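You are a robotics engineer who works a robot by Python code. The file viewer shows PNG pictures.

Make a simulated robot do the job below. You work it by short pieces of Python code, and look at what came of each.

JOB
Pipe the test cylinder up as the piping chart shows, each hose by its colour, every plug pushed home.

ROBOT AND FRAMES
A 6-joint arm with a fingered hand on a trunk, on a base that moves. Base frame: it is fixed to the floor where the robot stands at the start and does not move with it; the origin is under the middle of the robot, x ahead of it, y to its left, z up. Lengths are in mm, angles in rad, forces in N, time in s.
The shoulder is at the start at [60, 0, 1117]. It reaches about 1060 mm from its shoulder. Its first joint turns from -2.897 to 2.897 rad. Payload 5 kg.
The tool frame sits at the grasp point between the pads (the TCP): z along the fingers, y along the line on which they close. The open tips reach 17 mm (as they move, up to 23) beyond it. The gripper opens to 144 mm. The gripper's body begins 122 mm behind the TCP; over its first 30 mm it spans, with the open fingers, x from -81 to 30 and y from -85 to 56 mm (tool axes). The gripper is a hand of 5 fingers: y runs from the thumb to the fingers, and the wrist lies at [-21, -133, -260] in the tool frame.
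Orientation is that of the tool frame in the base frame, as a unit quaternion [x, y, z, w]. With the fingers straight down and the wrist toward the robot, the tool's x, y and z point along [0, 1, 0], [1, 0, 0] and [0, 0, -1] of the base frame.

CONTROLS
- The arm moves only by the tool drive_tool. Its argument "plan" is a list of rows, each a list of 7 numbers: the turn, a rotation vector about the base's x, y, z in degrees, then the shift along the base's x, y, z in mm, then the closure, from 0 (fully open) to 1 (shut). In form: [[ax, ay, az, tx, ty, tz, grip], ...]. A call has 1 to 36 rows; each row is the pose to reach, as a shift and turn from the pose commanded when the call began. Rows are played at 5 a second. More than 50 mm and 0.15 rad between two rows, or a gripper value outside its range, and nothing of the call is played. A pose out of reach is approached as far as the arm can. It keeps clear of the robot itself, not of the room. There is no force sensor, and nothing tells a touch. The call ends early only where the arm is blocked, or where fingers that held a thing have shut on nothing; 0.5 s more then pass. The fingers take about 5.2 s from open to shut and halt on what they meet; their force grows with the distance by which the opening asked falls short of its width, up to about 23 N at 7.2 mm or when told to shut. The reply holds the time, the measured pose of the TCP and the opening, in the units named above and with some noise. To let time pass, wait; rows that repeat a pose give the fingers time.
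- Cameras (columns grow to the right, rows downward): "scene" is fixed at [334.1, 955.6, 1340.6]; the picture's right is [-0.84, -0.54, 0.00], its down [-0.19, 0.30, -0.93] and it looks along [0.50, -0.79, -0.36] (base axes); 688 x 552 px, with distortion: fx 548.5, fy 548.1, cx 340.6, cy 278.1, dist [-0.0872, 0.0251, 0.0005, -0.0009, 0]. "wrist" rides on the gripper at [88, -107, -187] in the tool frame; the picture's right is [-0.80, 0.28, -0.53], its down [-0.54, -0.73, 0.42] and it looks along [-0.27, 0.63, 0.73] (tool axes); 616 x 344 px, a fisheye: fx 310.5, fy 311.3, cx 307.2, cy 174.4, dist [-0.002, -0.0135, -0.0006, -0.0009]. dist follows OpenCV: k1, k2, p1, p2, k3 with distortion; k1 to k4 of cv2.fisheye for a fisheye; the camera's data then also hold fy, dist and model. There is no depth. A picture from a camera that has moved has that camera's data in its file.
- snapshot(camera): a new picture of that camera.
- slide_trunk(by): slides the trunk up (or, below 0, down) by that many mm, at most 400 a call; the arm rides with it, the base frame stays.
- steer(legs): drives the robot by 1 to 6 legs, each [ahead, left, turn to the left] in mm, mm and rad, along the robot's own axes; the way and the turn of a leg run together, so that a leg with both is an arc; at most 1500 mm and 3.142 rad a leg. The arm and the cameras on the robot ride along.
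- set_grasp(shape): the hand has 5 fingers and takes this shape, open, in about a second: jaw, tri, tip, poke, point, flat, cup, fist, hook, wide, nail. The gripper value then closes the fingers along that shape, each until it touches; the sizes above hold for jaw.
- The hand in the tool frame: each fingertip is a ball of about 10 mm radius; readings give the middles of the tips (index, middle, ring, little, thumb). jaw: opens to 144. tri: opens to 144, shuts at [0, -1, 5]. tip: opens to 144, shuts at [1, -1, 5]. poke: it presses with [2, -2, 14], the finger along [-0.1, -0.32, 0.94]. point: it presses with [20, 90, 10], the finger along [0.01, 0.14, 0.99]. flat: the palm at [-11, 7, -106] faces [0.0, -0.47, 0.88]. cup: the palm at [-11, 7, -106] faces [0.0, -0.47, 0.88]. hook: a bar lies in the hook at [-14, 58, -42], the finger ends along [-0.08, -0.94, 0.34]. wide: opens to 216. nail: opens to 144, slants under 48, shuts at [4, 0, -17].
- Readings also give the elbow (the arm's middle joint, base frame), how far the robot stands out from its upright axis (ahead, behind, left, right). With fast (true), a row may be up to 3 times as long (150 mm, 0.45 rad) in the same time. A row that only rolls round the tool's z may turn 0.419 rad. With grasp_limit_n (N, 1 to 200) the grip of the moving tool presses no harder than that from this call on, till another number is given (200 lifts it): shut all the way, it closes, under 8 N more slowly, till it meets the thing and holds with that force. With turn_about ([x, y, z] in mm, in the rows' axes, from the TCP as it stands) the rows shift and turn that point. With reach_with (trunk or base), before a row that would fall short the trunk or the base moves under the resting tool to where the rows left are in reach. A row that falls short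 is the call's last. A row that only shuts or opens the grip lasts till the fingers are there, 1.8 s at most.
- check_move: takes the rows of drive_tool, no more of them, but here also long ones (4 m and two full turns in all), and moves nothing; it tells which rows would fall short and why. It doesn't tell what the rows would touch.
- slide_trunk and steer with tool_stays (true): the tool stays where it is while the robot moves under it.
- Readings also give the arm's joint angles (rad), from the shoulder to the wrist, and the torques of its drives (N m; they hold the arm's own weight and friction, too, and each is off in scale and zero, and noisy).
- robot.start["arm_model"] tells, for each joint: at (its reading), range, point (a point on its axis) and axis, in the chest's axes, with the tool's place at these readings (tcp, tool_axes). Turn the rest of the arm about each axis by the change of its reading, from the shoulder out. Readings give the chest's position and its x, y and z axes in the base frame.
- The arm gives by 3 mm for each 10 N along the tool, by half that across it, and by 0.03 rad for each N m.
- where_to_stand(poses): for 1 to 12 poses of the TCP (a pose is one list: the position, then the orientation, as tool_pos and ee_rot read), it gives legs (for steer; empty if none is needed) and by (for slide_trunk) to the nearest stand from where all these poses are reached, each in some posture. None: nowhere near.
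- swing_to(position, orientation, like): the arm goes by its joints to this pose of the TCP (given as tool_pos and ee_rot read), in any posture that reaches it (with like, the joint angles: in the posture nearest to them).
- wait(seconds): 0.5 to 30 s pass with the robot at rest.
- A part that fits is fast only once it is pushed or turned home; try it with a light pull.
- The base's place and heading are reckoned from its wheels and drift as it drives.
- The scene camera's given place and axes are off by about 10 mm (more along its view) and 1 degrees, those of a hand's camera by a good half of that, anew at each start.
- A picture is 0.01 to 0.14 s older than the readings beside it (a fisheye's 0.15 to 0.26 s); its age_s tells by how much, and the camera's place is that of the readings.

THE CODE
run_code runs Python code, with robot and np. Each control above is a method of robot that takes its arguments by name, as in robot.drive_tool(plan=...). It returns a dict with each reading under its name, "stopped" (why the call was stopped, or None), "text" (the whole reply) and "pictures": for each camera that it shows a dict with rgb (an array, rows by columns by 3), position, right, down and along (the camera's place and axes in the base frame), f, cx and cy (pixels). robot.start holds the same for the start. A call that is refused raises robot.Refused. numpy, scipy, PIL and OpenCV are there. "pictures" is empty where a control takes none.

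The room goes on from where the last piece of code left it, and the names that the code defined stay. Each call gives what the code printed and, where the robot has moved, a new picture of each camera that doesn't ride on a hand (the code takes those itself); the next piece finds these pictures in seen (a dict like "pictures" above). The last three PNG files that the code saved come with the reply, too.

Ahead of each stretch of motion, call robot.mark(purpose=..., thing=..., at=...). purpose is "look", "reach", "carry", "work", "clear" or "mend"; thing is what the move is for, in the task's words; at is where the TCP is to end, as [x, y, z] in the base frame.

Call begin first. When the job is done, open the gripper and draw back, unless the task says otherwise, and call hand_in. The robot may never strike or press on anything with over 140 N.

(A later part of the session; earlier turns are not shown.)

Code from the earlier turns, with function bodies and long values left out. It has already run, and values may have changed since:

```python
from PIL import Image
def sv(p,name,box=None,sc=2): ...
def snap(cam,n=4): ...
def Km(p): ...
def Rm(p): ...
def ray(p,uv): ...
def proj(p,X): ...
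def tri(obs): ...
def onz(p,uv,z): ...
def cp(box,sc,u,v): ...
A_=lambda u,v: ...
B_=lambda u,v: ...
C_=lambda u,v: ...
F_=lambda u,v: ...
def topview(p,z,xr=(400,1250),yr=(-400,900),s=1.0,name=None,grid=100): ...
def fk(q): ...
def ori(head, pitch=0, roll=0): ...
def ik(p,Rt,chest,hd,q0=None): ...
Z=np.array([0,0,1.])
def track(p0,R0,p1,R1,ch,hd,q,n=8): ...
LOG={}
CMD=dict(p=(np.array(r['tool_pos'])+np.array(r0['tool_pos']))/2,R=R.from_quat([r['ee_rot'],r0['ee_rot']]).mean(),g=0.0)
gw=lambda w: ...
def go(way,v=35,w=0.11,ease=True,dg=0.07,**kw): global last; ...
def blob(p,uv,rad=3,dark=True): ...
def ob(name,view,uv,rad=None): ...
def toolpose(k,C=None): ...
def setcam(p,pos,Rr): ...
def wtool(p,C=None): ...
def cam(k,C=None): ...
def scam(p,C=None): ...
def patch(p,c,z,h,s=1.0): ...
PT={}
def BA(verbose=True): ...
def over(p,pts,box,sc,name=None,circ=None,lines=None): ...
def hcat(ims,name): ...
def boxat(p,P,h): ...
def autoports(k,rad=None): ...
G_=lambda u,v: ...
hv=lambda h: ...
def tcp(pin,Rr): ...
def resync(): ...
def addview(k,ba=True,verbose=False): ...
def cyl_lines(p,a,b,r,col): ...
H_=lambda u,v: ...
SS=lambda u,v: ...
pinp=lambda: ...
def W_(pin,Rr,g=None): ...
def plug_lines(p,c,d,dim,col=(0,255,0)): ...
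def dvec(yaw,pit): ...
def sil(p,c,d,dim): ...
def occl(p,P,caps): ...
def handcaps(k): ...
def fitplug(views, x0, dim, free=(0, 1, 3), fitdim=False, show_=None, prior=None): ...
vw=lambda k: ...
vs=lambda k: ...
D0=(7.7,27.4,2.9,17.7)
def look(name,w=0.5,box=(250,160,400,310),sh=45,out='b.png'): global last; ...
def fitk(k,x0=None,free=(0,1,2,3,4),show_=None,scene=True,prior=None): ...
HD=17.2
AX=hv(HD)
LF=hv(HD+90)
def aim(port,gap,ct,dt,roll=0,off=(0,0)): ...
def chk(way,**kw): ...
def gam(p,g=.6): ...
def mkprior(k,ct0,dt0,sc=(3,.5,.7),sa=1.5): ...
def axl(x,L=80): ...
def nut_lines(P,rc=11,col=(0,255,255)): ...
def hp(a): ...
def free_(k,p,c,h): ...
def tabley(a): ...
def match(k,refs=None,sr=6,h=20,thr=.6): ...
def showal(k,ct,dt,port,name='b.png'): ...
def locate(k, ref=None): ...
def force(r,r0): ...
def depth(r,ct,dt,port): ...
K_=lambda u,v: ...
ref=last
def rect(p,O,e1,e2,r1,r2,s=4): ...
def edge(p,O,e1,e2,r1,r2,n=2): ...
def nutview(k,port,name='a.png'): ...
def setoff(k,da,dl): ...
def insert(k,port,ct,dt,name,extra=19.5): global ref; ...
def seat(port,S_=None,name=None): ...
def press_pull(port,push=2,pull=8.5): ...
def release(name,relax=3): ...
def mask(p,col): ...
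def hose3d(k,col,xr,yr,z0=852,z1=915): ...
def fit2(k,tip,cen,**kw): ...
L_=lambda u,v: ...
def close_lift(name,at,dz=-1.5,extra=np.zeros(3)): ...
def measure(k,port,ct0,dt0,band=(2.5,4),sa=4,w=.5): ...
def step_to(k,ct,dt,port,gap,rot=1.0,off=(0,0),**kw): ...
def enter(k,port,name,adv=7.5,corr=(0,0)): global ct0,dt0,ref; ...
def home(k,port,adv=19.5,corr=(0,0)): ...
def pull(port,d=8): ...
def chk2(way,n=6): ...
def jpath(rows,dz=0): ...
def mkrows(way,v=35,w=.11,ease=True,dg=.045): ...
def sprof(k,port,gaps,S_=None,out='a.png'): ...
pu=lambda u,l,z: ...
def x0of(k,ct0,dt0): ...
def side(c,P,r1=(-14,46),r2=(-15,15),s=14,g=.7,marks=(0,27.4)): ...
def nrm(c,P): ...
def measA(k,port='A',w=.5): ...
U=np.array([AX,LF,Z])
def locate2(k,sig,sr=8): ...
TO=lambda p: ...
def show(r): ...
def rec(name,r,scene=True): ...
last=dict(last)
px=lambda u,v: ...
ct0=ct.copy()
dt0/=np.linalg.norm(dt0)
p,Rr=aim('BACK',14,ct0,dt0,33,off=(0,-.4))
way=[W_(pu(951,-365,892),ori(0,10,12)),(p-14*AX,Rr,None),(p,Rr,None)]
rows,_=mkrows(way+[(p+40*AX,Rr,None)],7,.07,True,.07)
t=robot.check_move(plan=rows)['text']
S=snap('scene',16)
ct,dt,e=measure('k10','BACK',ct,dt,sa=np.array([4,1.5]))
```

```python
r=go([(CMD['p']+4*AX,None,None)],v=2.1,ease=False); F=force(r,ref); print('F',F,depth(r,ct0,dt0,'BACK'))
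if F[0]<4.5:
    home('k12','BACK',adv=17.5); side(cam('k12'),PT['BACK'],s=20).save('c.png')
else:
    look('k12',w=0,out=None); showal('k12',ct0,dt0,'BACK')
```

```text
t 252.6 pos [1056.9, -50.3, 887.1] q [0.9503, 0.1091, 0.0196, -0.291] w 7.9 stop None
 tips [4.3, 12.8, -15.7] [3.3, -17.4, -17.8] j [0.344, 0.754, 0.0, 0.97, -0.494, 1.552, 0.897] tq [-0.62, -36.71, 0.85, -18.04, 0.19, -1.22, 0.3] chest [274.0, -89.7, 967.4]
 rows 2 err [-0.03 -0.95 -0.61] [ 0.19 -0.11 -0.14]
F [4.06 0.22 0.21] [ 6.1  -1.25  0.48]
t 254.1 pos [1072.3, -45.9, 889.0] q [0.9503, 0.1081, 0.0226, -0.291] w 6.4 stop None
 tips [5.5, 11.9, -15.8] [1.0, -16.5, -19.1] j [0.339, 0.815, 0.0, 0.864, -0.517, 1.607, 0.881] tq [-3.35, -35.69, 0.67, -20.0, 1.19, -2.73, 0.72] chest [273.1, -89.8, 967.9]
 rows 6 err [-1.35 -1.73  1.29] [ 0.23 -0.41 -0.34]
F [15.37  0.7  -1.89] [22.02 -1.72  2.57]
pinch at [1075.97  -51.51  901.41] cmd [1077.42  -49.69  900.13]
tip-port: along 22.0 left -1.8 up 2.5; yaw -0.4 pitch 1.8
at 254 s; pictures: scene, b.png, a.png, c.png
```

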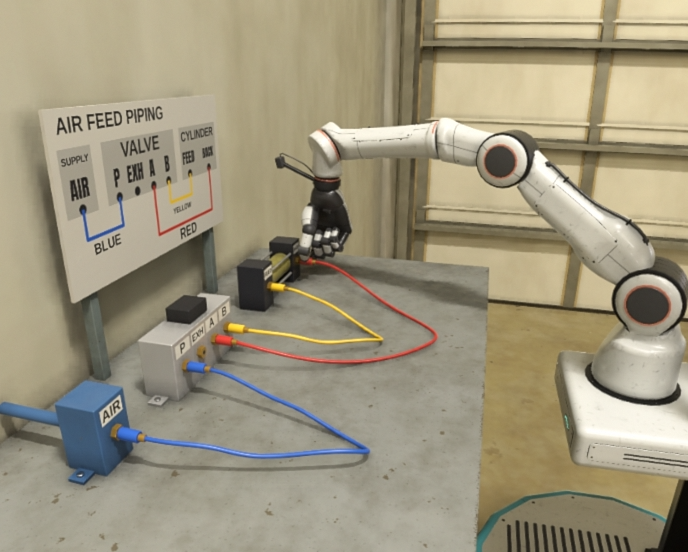

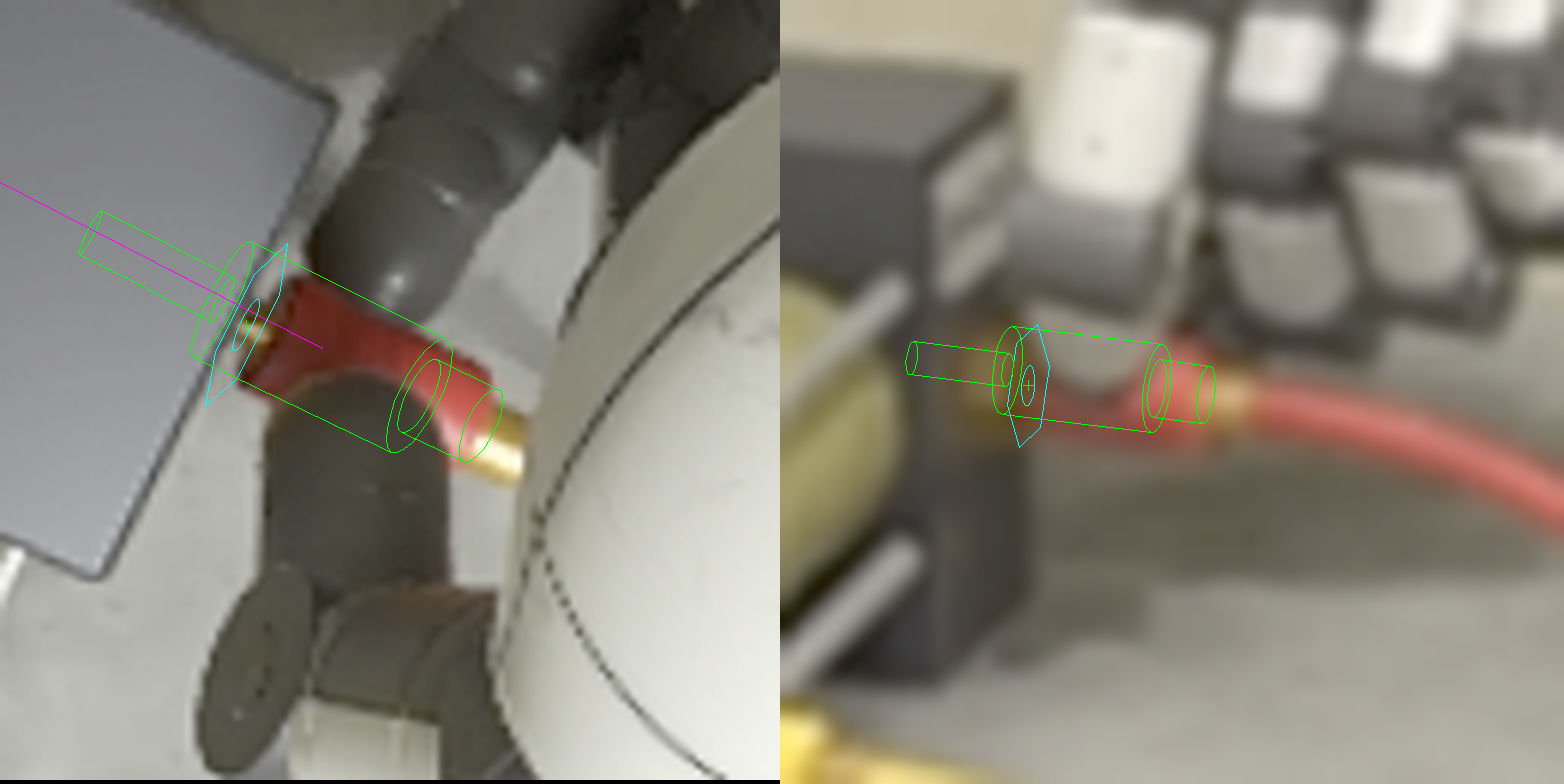

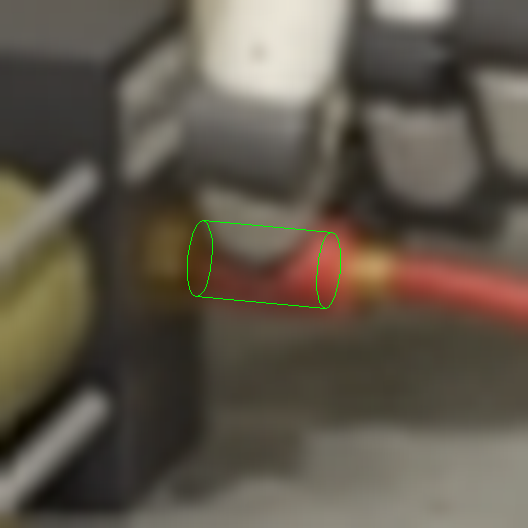

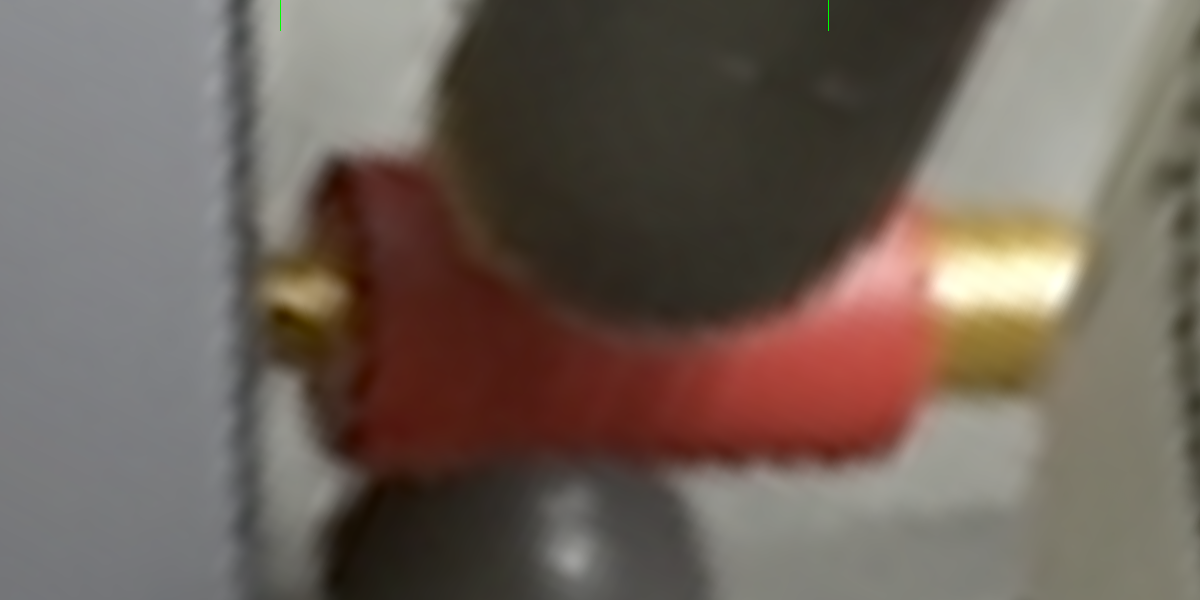

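```python
robot.mark(purpose='mend',thing='red plug in cylinder port BACK: grip behind its shoulder',at=[float(v) for v in (CMD['p']-27*AX).round()])
go([(CMD['p']-5*AX,None,gw(20))],dg=1,grasp_limit_n=20)
go([(None,None,None)])
go([(CMD['p']-22*AX,None,None)],v=7.5)
look('k13',out=None); c=cam('k13')
x=fitplug([vw('k13'),vs('k13')],[*(PT['BACK']-17.5*AX),HD,0],D0,free=(0,1,2),show_='b.png'); print(U@(x[:3]-PT['BACK']))
p,Rt=toolpose('k13'); print('rear face in tool',Rt.inv().apply(x[:3]-13.7*AX-p),'collar mid',Rt.inv().apply(x[:3]-20*AX-p))
side(c,PT['BACK'],r1=(-14,56),r2=(-22,22),s=18).save('a.png')
```

```text
t 254.8 pos [1071.4, -46.4, 888.4] q [0.9499, 0.1101, 0.0216, -0.2918] w 9.6 stop None
 tips [4.9, 13.3, -15.3] [1.3, -19.2, -17.9] j [0.339, 0.805, 0.0, 0.881, -0.511, 1.597, 0.883] tq [-1.42, -34.68, 0.95, -15.85, -0.11, -0.25, -0.14] chest [275.2, -89.2, 967.7]
 rows 1 err [ 2.53 -0.75  0.69] [ 0.31 -0.35 -0.09]
t 255.5 pos [1069.4, -45.2, 888.2] q [0.95, 0.1091, 0.0196, -0.2919] w 22.9 stop None
 tips [3.1, 21.7, -16.2] [2.9, -21.3, -17.4] j [0.339, 0.805, 0.0, 0.883, -0.511, 1.599, 0.881] tq [-0.08, -36.28, 0.71, -16.74, -0.24, -0.42, 0.09] chest [274.9, -89.1, 967.7]
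 rows 1 err [0.53 0.45 0.49] [ 0.3  -0.1  -0.13]
t 256.8 pos [1049.2, -52.3, 885.9] q [0.95, 0.1091, 0.0206, -0.2919] w 21.4 stop None
 tips [3.3, 21.1, -15.9] [2.9, -21.3, -17.4] j [0.349, 0.721, 0.0, 1.026, -0.48, 1.522, 0.904] tq [-0.62, -34.73, 0.94, -16.99, -0.34, -0.5, 0.1] chest [274.9, -89.1, 967.7]
 rows 3 err [ 1.34 -0.14 -1.81] [ 0.31 -0.21 -0.16]
t 257.3 pos [1049.3, -52.2, 886.0] q [0.95, 0.1091, 0.0196, -0.2919] w 21.4 stop None
 tips [3.3, 21.1, -15.9] [2.9, -21.3, -17.4] j [0.349, 0.721, 0.0, 1.025, -0.482, 1.524, 0.902] tq [0.59, -34.27, 0.25, -17.22, -0.29, -0.53, 0.1] chest [274.9, -89.1, 967.7]
pinch at [1053.02  -57.79  898.4 ] cmd [1051.63  -57.68  900.13]
fit [1070.09  -50.77  898.32   17.2     0.      7.7    27.4     2.9    17.7 ] n [25, 26] rms 0.61
[-17.99  -0.29  -1.55]
rear face in tool [  8.25  -2.97 -11.88] collar mid [  2.02  -2.79 -12.76]
at 257 s; pictures: scene, b.png, a.png
```

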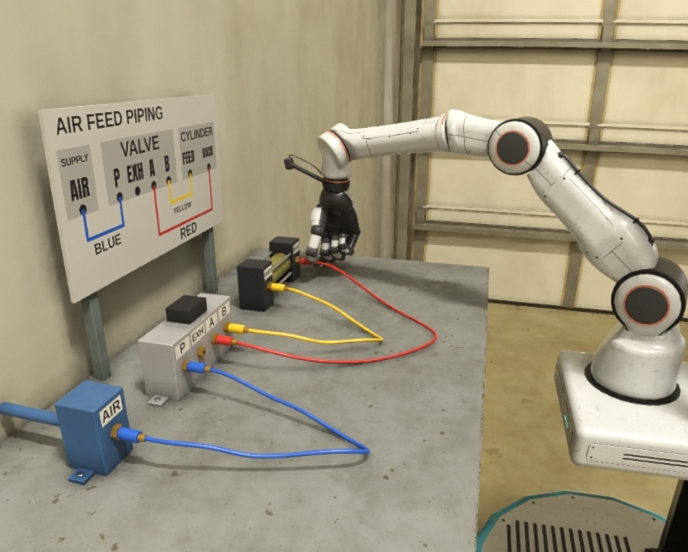

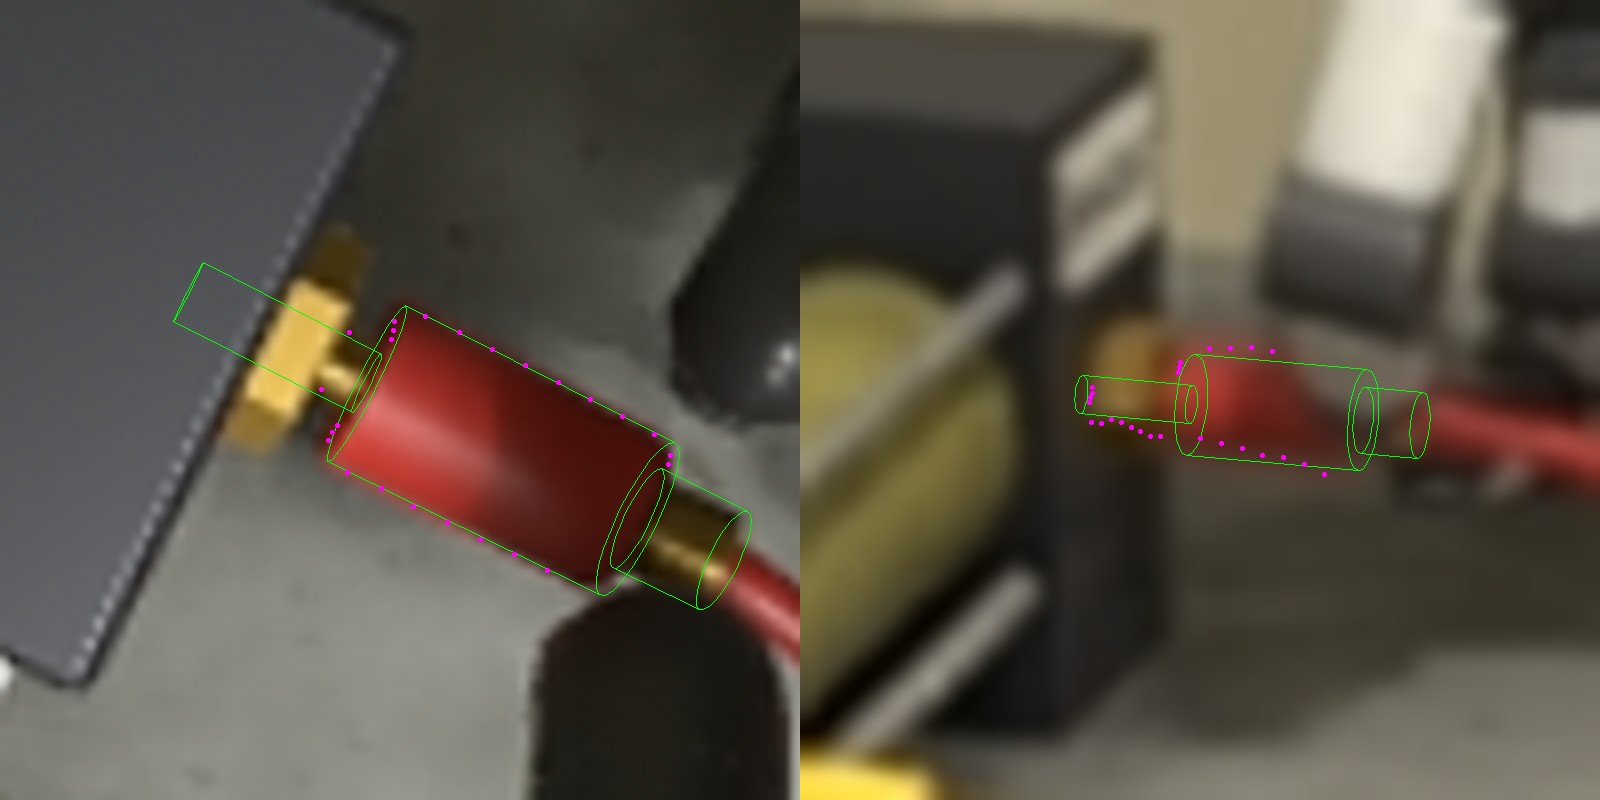

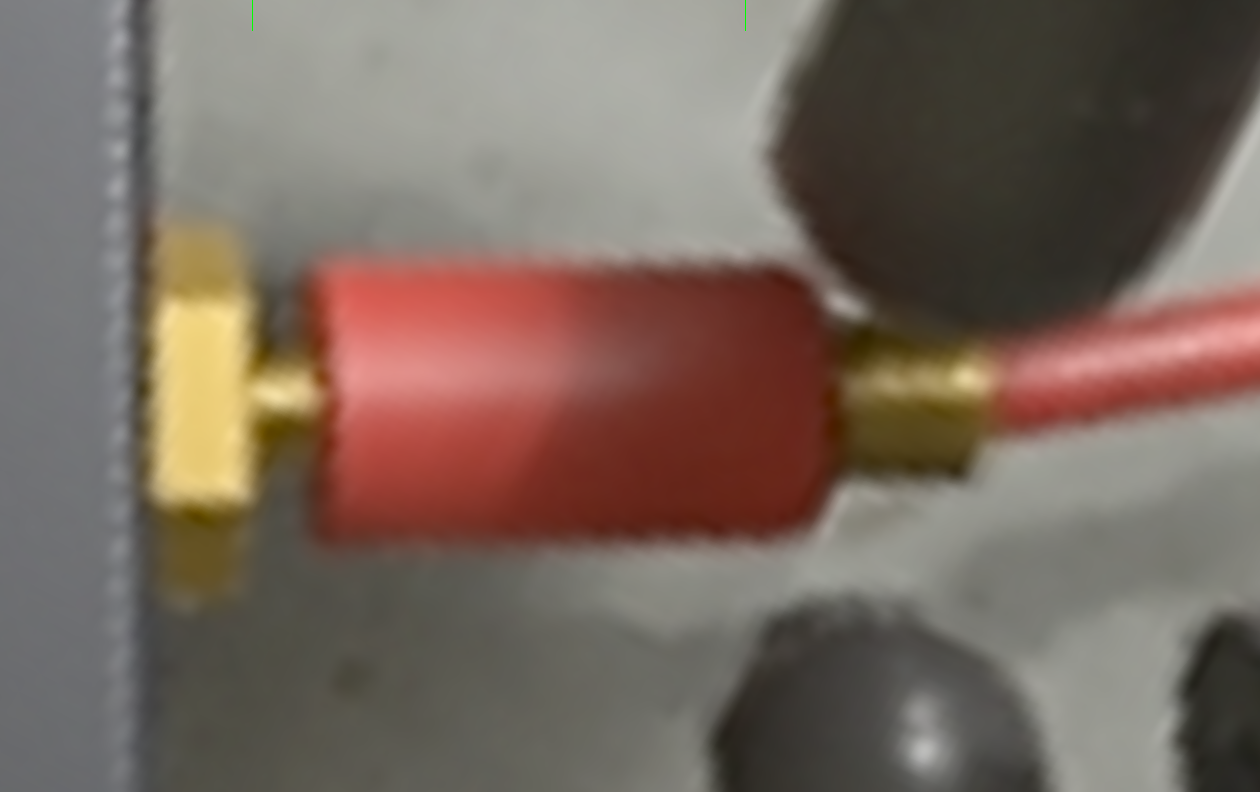

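```python
ref=last
go([(CMD['p']-3*AX,None,1.0)],dg=1,grasp_limit_n=200)
if last['grip_width']>5: go([(None,None,1.0)],dg=1)
print('F',force(last,ref))
robot.mark(purpose='work',thing='red plug home in cylinder port BACK',at=[float(v) for v in (CMD['p']+8*AX).round()])
r=go([(CMD['p']+12*AX,None,None)],v=3.1,ease=False); print('F',force(r,ref))
look('k14',w=0,out=None); side(cam('k14'),PT['BACK'],r1=(-14,56),r2=(-22,22),s=18).save('a.png'); _=seat('BACK',LOG['k14']['S'],'b.png')
```

```text
t 258.0 pos [1044.8, -53.0, 887.8] q [0.95, 0.1091, 0.0206, -0.2919] w 10.1 stop None
 tips [4.1, 14.0, -15.0] [2.7, -16.9, -17.7] j [0.351, 0.705, 0.0, 1.047, -0.476, 1.513, 0.906] tq [-0.71, -34.2, 0.31, -17.15, -0.34, -0.59, 0.07] chest [274.8, -89.1, 967.7]
 rows 1 err [-0.19  0.05  0.09] [ 0.31 -0.21 -0.16]
t 258.7 pos [1044.7, -52.8, 887.7] q [0.95, 0.1091, 0.0196, -0.2919] w 2.3 stop None
 tips [5.0, 10.0, -16.6] [2.5, -13.9, -19.0] j [0.351, 0.707, 0.0, 1.045, -0.478, 1.515, 0.906] tq [-0.23, -34.48, 0.82, -16.58, -0.22, -0.4, 0.01] chest [274.8, -89.1, 967.7]
 rows 1 err [-0.29  0.25 -0.01] [ 0.3  -0.1  -0.13]
F [-0.21  0.73 -0.78]
t 260.0 pos [1052.0, -53.4, 887.2] q [0.95, 0.1061, 0.0216, -0.2929] w 1.4 stop None
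 tips [5.3, 9.7, -15.7] [-0.6, -13.5, -18.1] j [0.349, 0.737, 0.0, 1.0, -0.487, 1.536, 0.904] tq [-4.78, -34.89, 1.54, -21.84, 1.91, -3.98, 0.88] chest [273.6, -90.1, 967.2]
 rows 4 err [-4.46 -3.9  -0.51] [ 0.44 -0.21 -0.52]
F [23.88  0.73 -3.28]
pinch at [1055.67  -59.04  899.59] cmd [1060.23  -55.02  900.13]
at 260 s; pictures: scene, a.png, b.png
```

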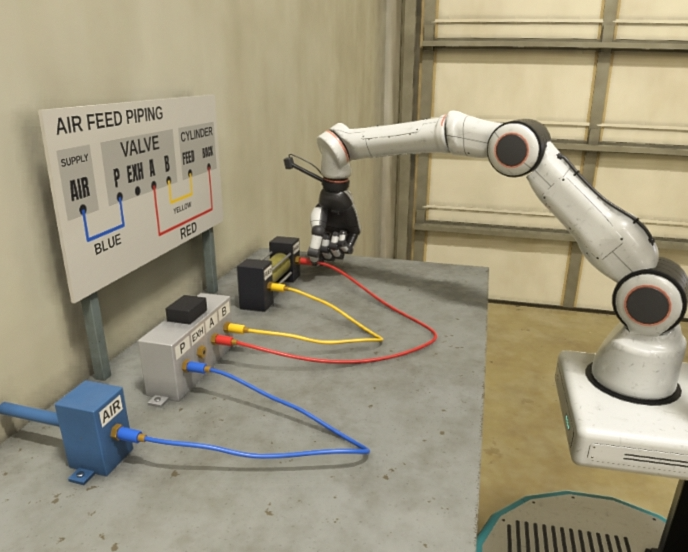

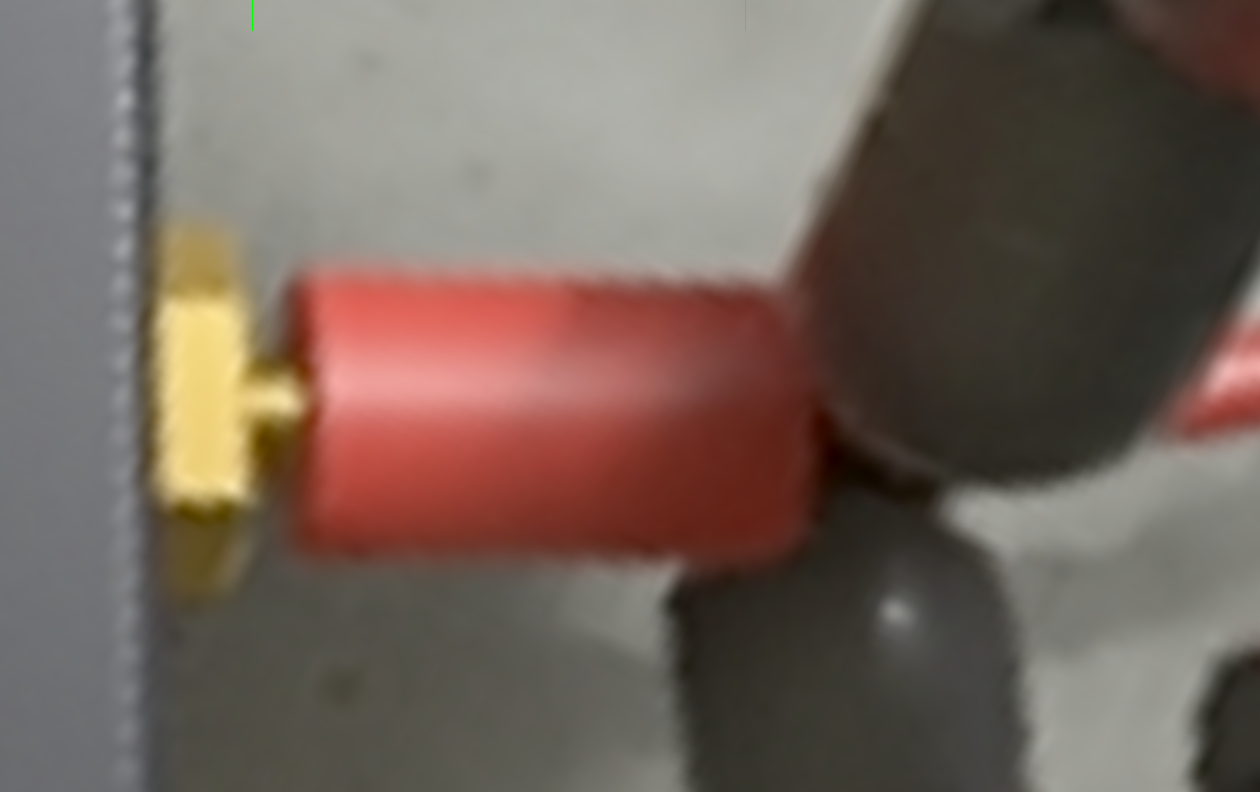

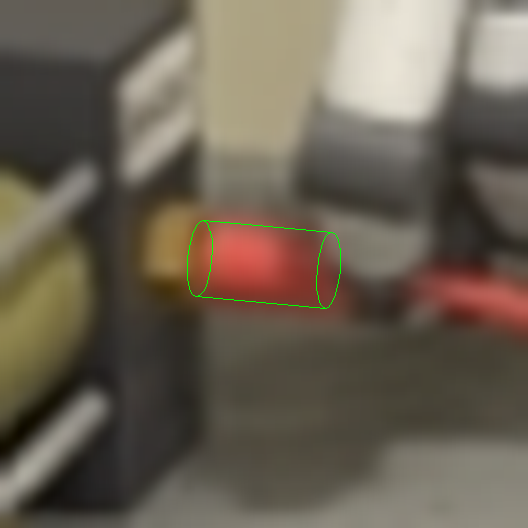

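```python
r=go([(CMD['p']+.5*AX+1.5*LF+.6*Z,None,None),(CMD['p']+3.5*AX+2.0*LF+.8*Z,None,None)],v=1.6,ease=False); print('F',force(r,ref))
look('k15',w=0,out=None); side(cam('k15'),PT['BACK'],r1=(-14,56),r2=(-22,22),s=18).save('a.png'); hcat([seat('BACK',LOG[k]['S']) for k in ('k13','k14','k15')],'b.png')
```

```text
t 261.1 pos [1054.6, -52.9, 886.7] q [0.9506, 0.1031, 0.0216, -0.2921] w 0.6 stop None
 tips [5.3, 9.7, -15.7] [-1.3, -13.5, -18.4] j [0.346, 0.749, 0.0, 0.979, -0.494, 1.553, 0.906] tq [-6.79, -37.71, 1.34, -23.9, 2.73, -4.08, 0.93] chest [273.9, -90.2, 967.1]
 rows 3 err [-4.61 -6.35 -1.81] [ 0.34 -0.12 -0.86]
F [26.04  2.82  0.32]
pinch at [1058.27  -58.54  899.1 ] cmd [1062.98  -52.07  900.93]
at 261 s; pictures: scene, a.png, b.png
```

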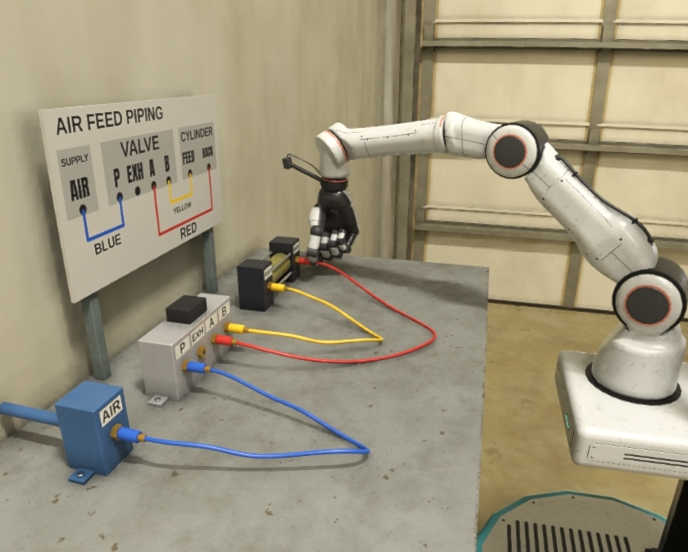

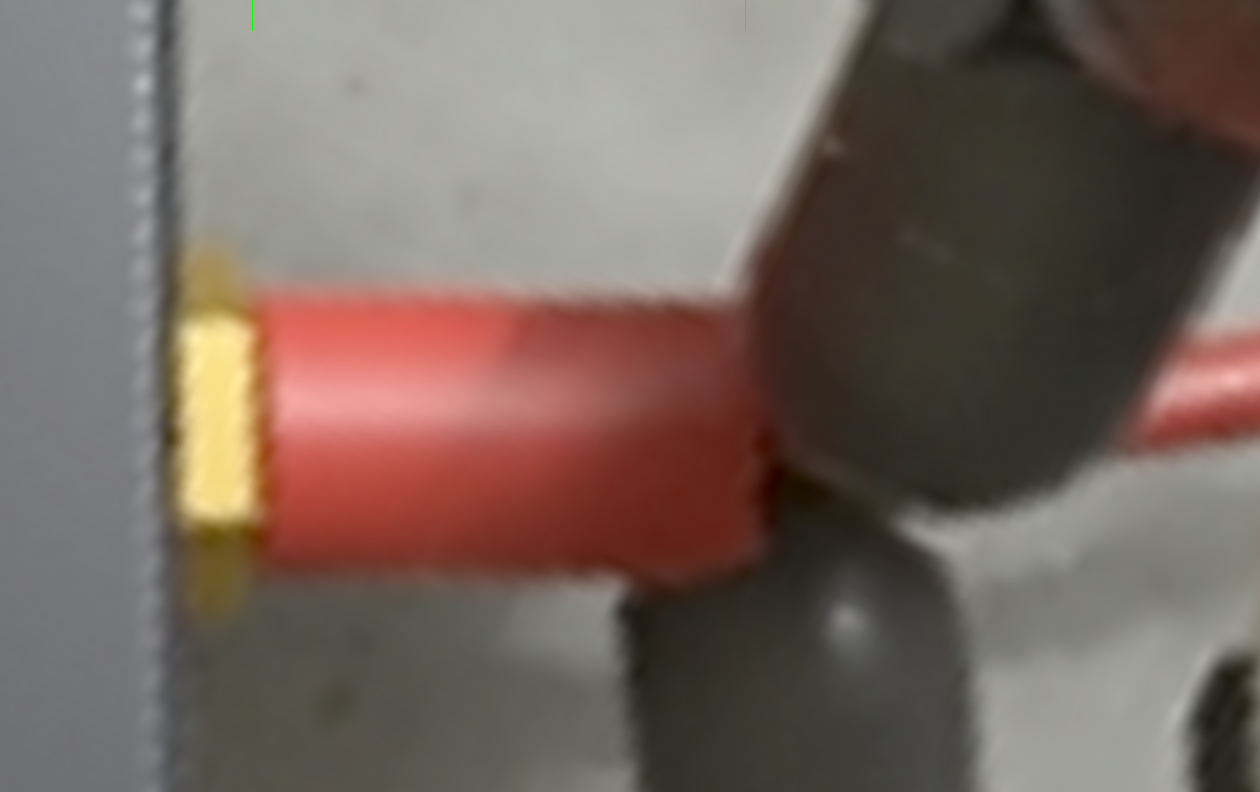

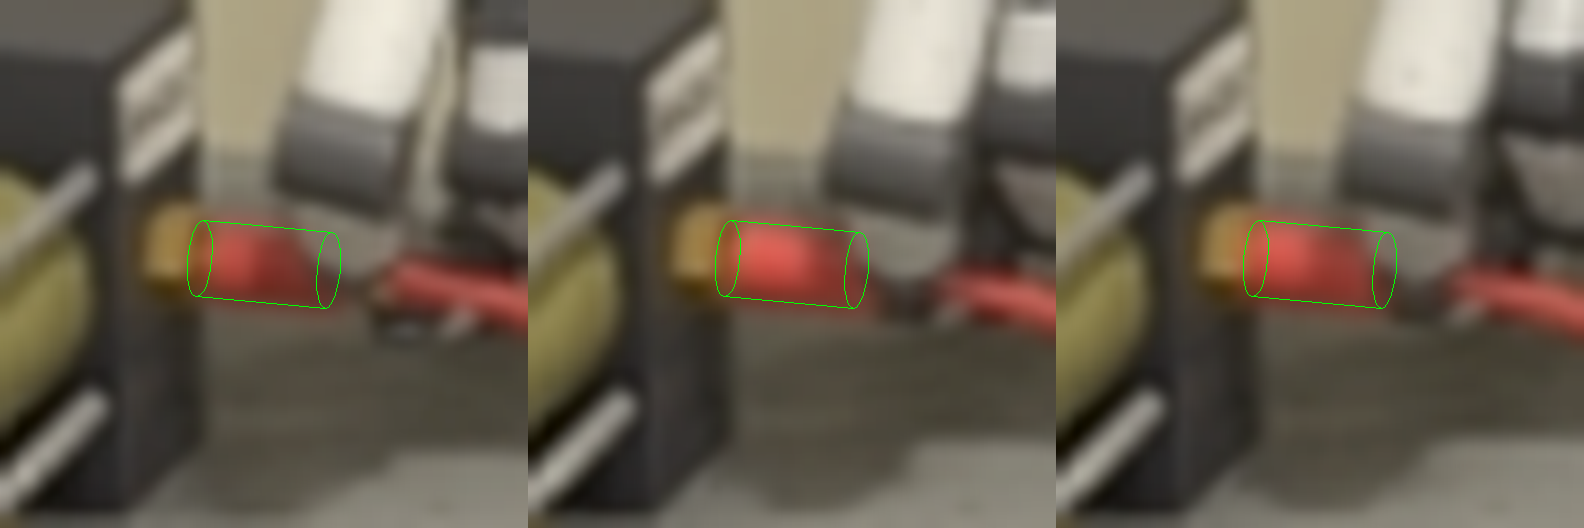

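```python
r=go([(CMD['p']-9*AX-2*LF-.8*Z,None,None),(CMD['p']-13.5*AX-2*LF-.8*Z,None,None)],v=4.7,ease=False); print('F',force(r,ref))
look('k16',w=0,out=None); side(cam('k16'),PT['BACK'],r1=(-14,56),r2=(-22,22),s=18).save('a.png')
```

```text
t 262.1 pos [1051.8, -53.0, 887.5] q [0.9503, 0.1091, 0.0206, -0.291] w 0.0 stop None
 tips [5.2, 8.4, -16.6] [1.7, -12.9, -18.6] j [0.349, 0.723, 0.0, 1.018, -0.485, 1.531, 0.902] tq [0.11, -33.35, 1.29, -14.86, -0.2, 0.8, -0.22] chest [275.6, -89.1, 966.6]
 rows 3 err [ 4.9  -0.55 -0.21] [ 0.2  -0.22 -0.17]
F [-6.11  2.64 -0.6 ]
pinch at [1055.52  -58.58  899.91] cmd [1050.67  -57.97  900.13]
at 262 s; pictures: scene, a.png
```

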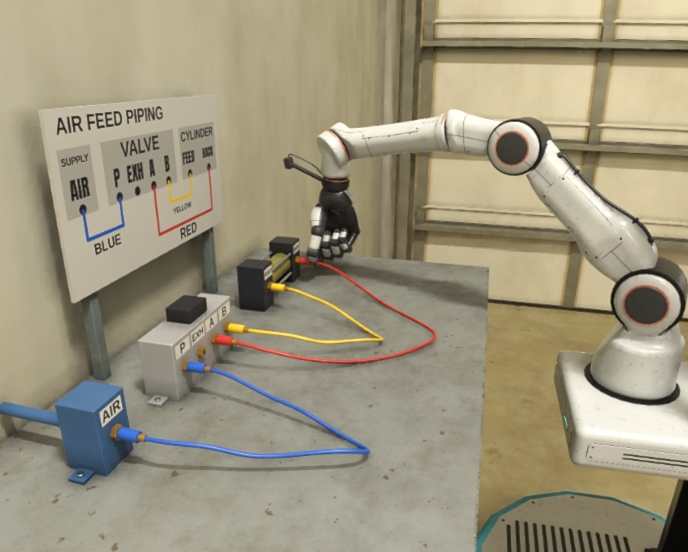

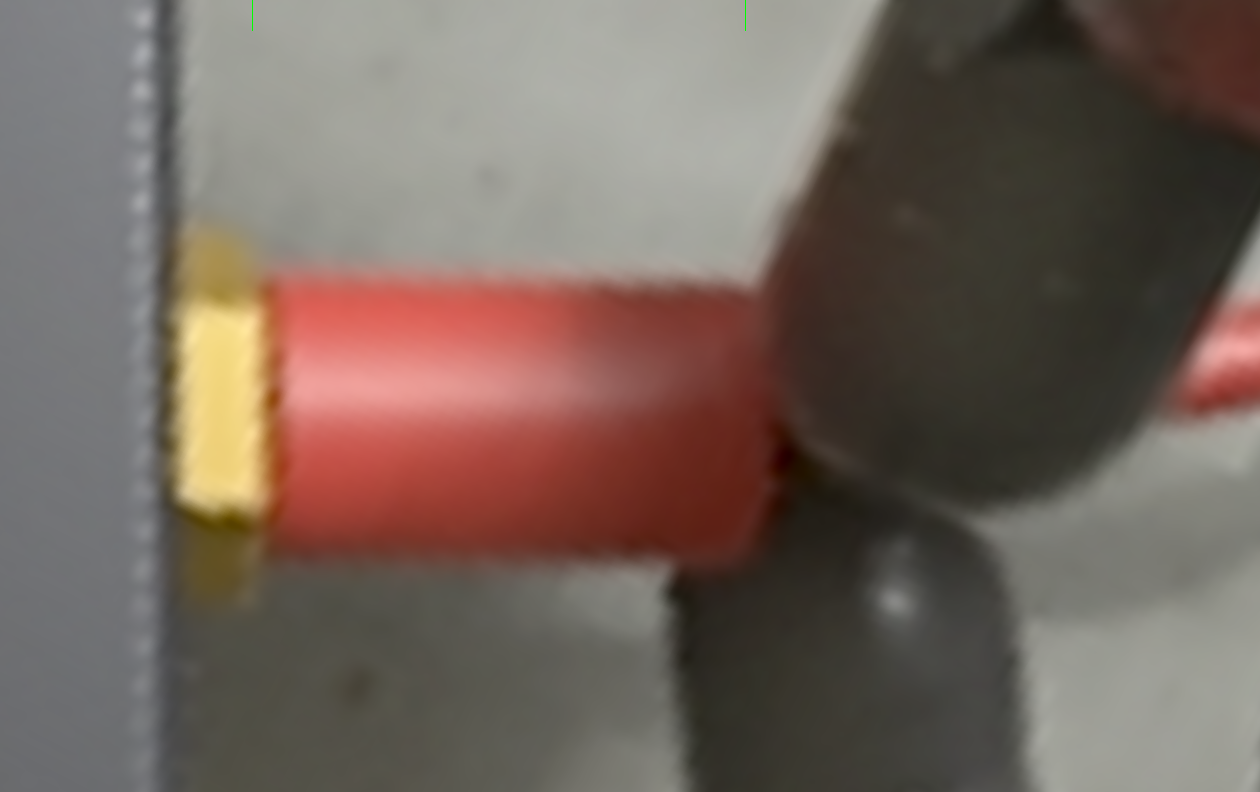

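```python
w1=release('red plug in cylinder port BACK',relax=3)
look('k17',w=0,out=None)
def grid(ims,n,out):
    w,h=ims[0].size; I=Image.new('RGB',(w*n,h*((len(ims)+n-1)//n)))
    for i,m in enumerate(ims): I.paste(m,((i%n)*w,(i//n)*h))
    I.save(out)
L=[('k17','BACK'),('k0','FEED'),('k1','FEED'),('a5','A'),('a5','B'),('a5','P'),('a1','B'),('a1','P')]
grid([side(cam(k),PT[q]) for k,q in L],2,'a.png')
for k,q in L:
    c=cam(k); n=nrm(c,PT[q]); print(k,q,'cam',U@(c['position']-PT[q]))
    for band in ((4,6.5),(-6.5,-4),(-1.5,1.5)): print('  ',band,sorted(edge(c,PT[q],-AX,n,(-12,40),band,n=5)))
```

```text
t 262.8 pos [1050.3, -53.2, 887.9] q [0.9503, 0.1091, 0.0196, -0.291] w 15.1 stop None
 tips [4.4, 19.3, -15.9] [2.9, -19.7, -18.0] j [0.347, 0.728, 0.0, 1.011, -0.485, 1.532, 0.901] tq [0.47, -34.54, 1.41, -16.85, -0.12, -0.6, 0.16] chest [273.3, -89.8, 968.3]
 rows 1 err [ 0.53 -1.63  0.19] [ 0.19 -0.11 -0.14]
t 263.4 pos [1051.1, -52.3, 887.1] q [0.9503, 0.1091, 0.0196, -0.291] w 27.4 stop None
 tips [2.7, 23.9, -16.0] [3.2, -25.4, -18.0] j [0.349, 0.728, 0.0, 1.012, -0.483, 1.531, 0.901] tq [0.66, -35.42, 0.75, -17.1, -0.28, -0.54, 0.07] chest [273.4, -89.8, 968.3]
 rows 1 err [ 1.33 -0.73 -0.61] [ 0.19 -0.11 -0.14]
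pinch at [1054.83  -57.88  899.51] cmd [1053.54  -57.09  900.13]
k17 BACK cam [ 22.55 -15.78 218.29]
   (4, 6.5) [(-6.4, 81), (-5.1, 134), (-0.3, 89), (15.1, 22), (28.1, 65)]
   (-6.5, -4) [(-6.4, 66), (-4.9, 95), (-0.3, 72), (28.4, 45), (36.2, 37)]
   (-1.5, 1.5) [(-6.4, 72), (-5.0, 161), (-0.4, 113), (1.0, 82), (29.1, 59)]
k0 FEED cam [-31.87  44.18 239.23]
   (4, 6.5) [(-9.1, 26), (-1.5, 47), (-0.3, 51), (0.9, 7), (27.4, 25)]
   (-6.5, -4) [(-9.1, 29), (-0.5, 72), (0.7, 13), (27.6, 51), (29.0, 16)]
   (-1.5, 1.5) [(-9.2, 31), (-1.9, 44), (-0.6, 110), (27.1, 48), (28.6, 39)]
k1 FEED cam [-25.34  51.08 133.68]
   (4, 6.5) [(-9.6, 88), (-7.4, 9), (-2.0, 48), (-0.5, 102), (27.5, 45)]
   (-6.5, -4) [(-9.7, 52), (-2.6, 7), (-0.8, 116), (28.3, 105), (36.9, 19)]
   (-1.5, 1.5) [(-10.1, 56), (-7.9, 10), (-1.0, 147), (28.3, 100), (36.8, 39)]
a5 A cam [-29.42  89.38 239.4 ]
   (4, 6.5) [(-9.7, 57), (-8.4, 22), (-1.3, 61), (0.1, 46), (27.7, 22)]
   (-6.5, -4) [(-9.8, 52), (-8.6, 11), (-1.4, 31), (-0.1, 33), (27.1, 23)]
   (-1.5, 1.5) [(-9.8, 45), (-1.7, 66), (-0.5, 70), (28.4, 91), (36.7, 69)]
a5 B cam [-29.5  137.31 239.33]
   (4, 6.5) [(-11.5, 30), (-9.9, 40), (-1.4, 23), (0.1, 75), (28.4, 86)]
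   (-6.5, -4) [(-9.6, 46), (-8.4, 13), (-1.5, 74), (-0.0, 127), (28.5, 71)]
   (-1.5, 1.5) [(-10.0, 48), (-1.7, 76), (-0.2, 140), (28.0, 80), (29.4, 50)]
a5 P cam [-28.87  -6.38 239.29]
   (4, 6.5) [(-10.2, 49), (-8.4, 11), (-1.9, 93), (24.5, 36), (26.5, 46)]
   (-6.5, -4) [(-9.8, 54), (-6.8, 9), (-1.7, 56), (-0.5, 47), (27.3, 54)]
   (-1.5, 1.5) [(-10.3, 42), (-2.0, 89), (28.0, 88), (34.1, 31), (36.4, 43)]
a1 B cam [ -2.43 203.59 157.7 ]
   (4, 6.5) [(-10.6, 44), (-0.7, 60), (14.3, 14), (27.4, 32), (36.8, 14)]
   (-6.5, -4) [(-10.1, 69), (-2.0, 27), (-0.5, 32), (26.6, 51), (35.8, 24)]
   (-1.5, 1.5) [(-10.3, 63), (-8.9, 20), (-2.1, 72), (-0.6, 105), (28.1, 40)]
a1 P cam [ -1.8   59.9  157.66]
   (4, 6.5) [(-11.5, 115), (-10.1, 94), (-1.6, 111), (27.6, 44), (35.6, 10)]
   (-6.5, -4) [(-10.1, 67), (-0.9, 77), (21.2, 25), (22.5, 22), (24.4, 25)]
   (-1.5, 1.5) [(-10.4, 98), (-0.9, 129), (27.9, 143), (33.3, 33), (36.1, 73)]
at 263 s; pictures: scene, a.png
```

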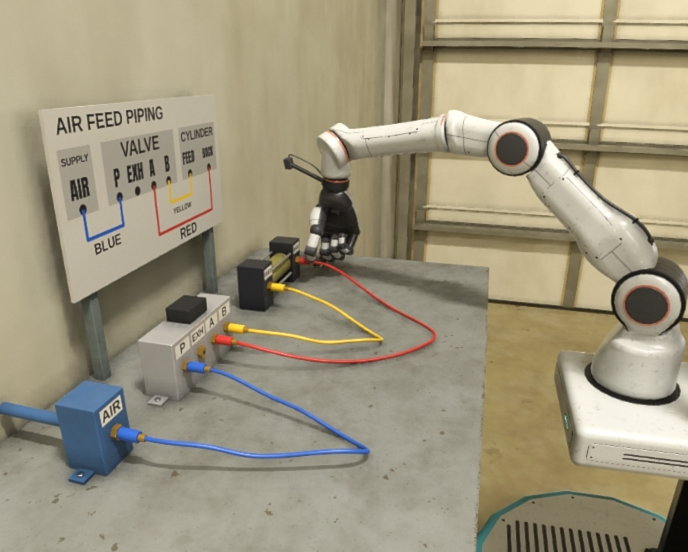

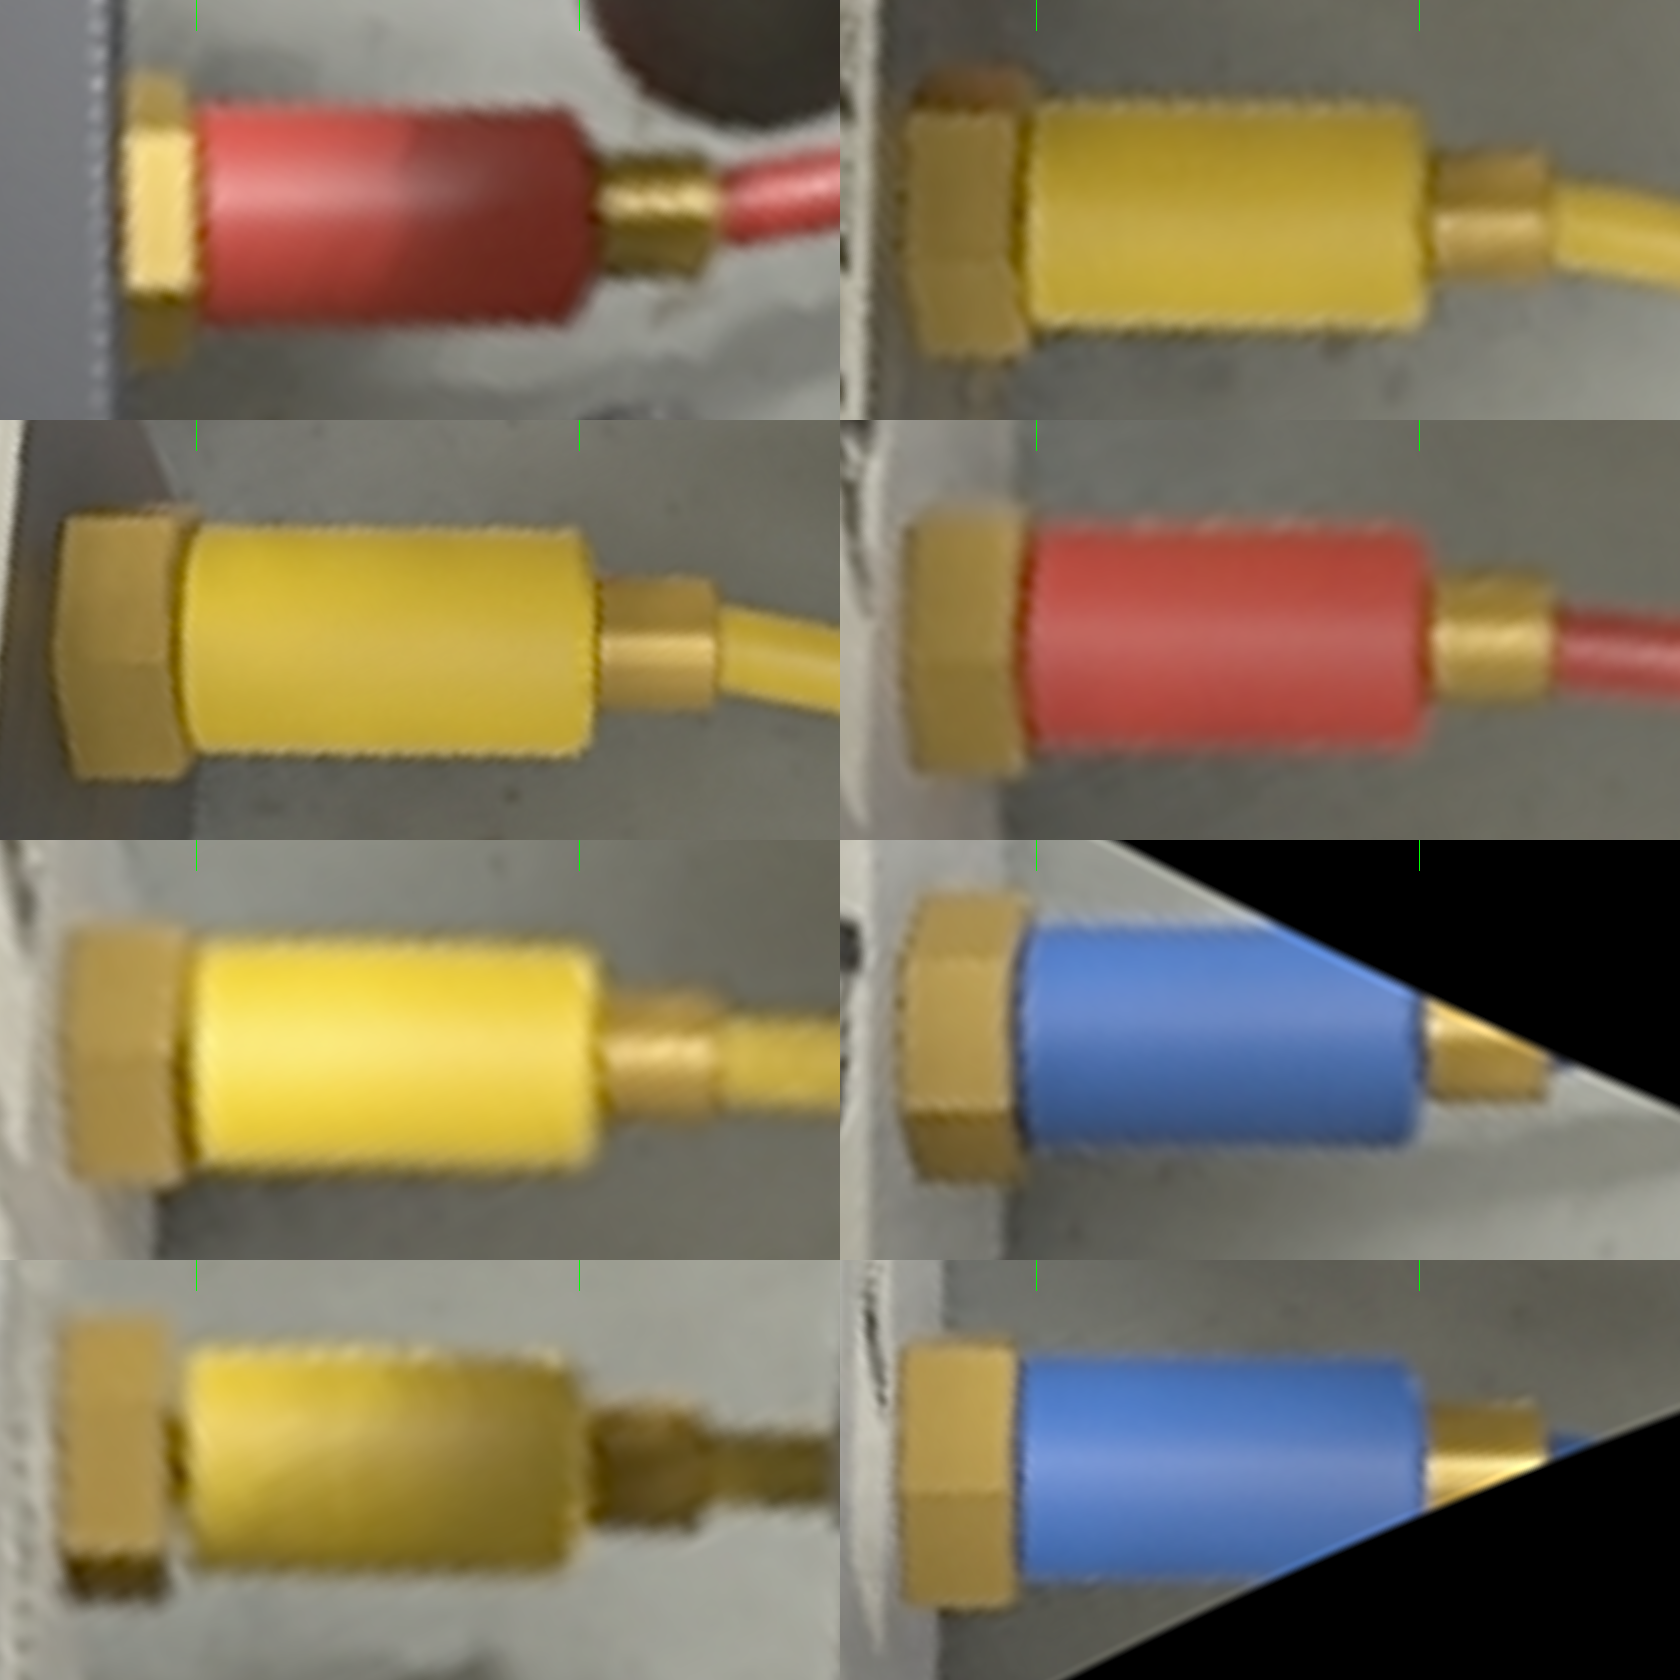

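```python
end=W_(pu(790,-335,1070),ori(22,5,15),0.0)
way=[w1,W_(pu(945,-375,975),ori(17,8,28),gw(40)),end]
rows,_=mkrows(way,22,.1,True,.05); t=robot.check_move(plan=rows)['text']; print(len(rows),t); assert t.startswith('every')
robot.mark(purpose='clear',thing='piped hoses',at=[float(v) for v in end[0].round()])
go(way,v=22,w=.1,dg=.05)
look('end',w=0,out=None); S=LOG['end']['S']
sv(gam(S,.85),'a.png',(20,80,500,500),3); sv(gam(LOG['end']['W'],.85),'b.png',None,2.5)
grid([seat(k,S) for k in ('AIR','P','A','B','FEED','BACK')],3,'c.png')
```

```text
22 every row is in reach
fingertips at the last pose, as now bent (base frame): [[861.0, -110.0, 1065.0], [837.0, -104.0, 1122.0], [813.0, -111.0, 1131.0], [799.0, -118.0, 1139.0], [843.0, -67.0, 1080.0]]
t 268.2 pos [850.3, -83.9, 1056.9] q [0.9734, 0.1821, 0.0183, -0.138] w 137.1 stop None
 tips [-0.7, 81.0, 4.5] [0.2, -82.1, 2.9] j [0.253, 0.016, 0.0, 1.604, -0.824, 1.599, 0.862] tq [0.68, -18.72, 1.02, -17.27, -1.3, -0.99, 0.03] chest [274.3, -88.7, 967.7]
 rows 22 err [-0.22  1.52  0.6 ] [ 0.21 -0.02 -0.15]
pinch at [ 853.53  -84.94 1070.59] cmd [ 853.73  -86.41 1070.  ]
at 271 s; pictures: scene, a.png, b.png, c.png
```

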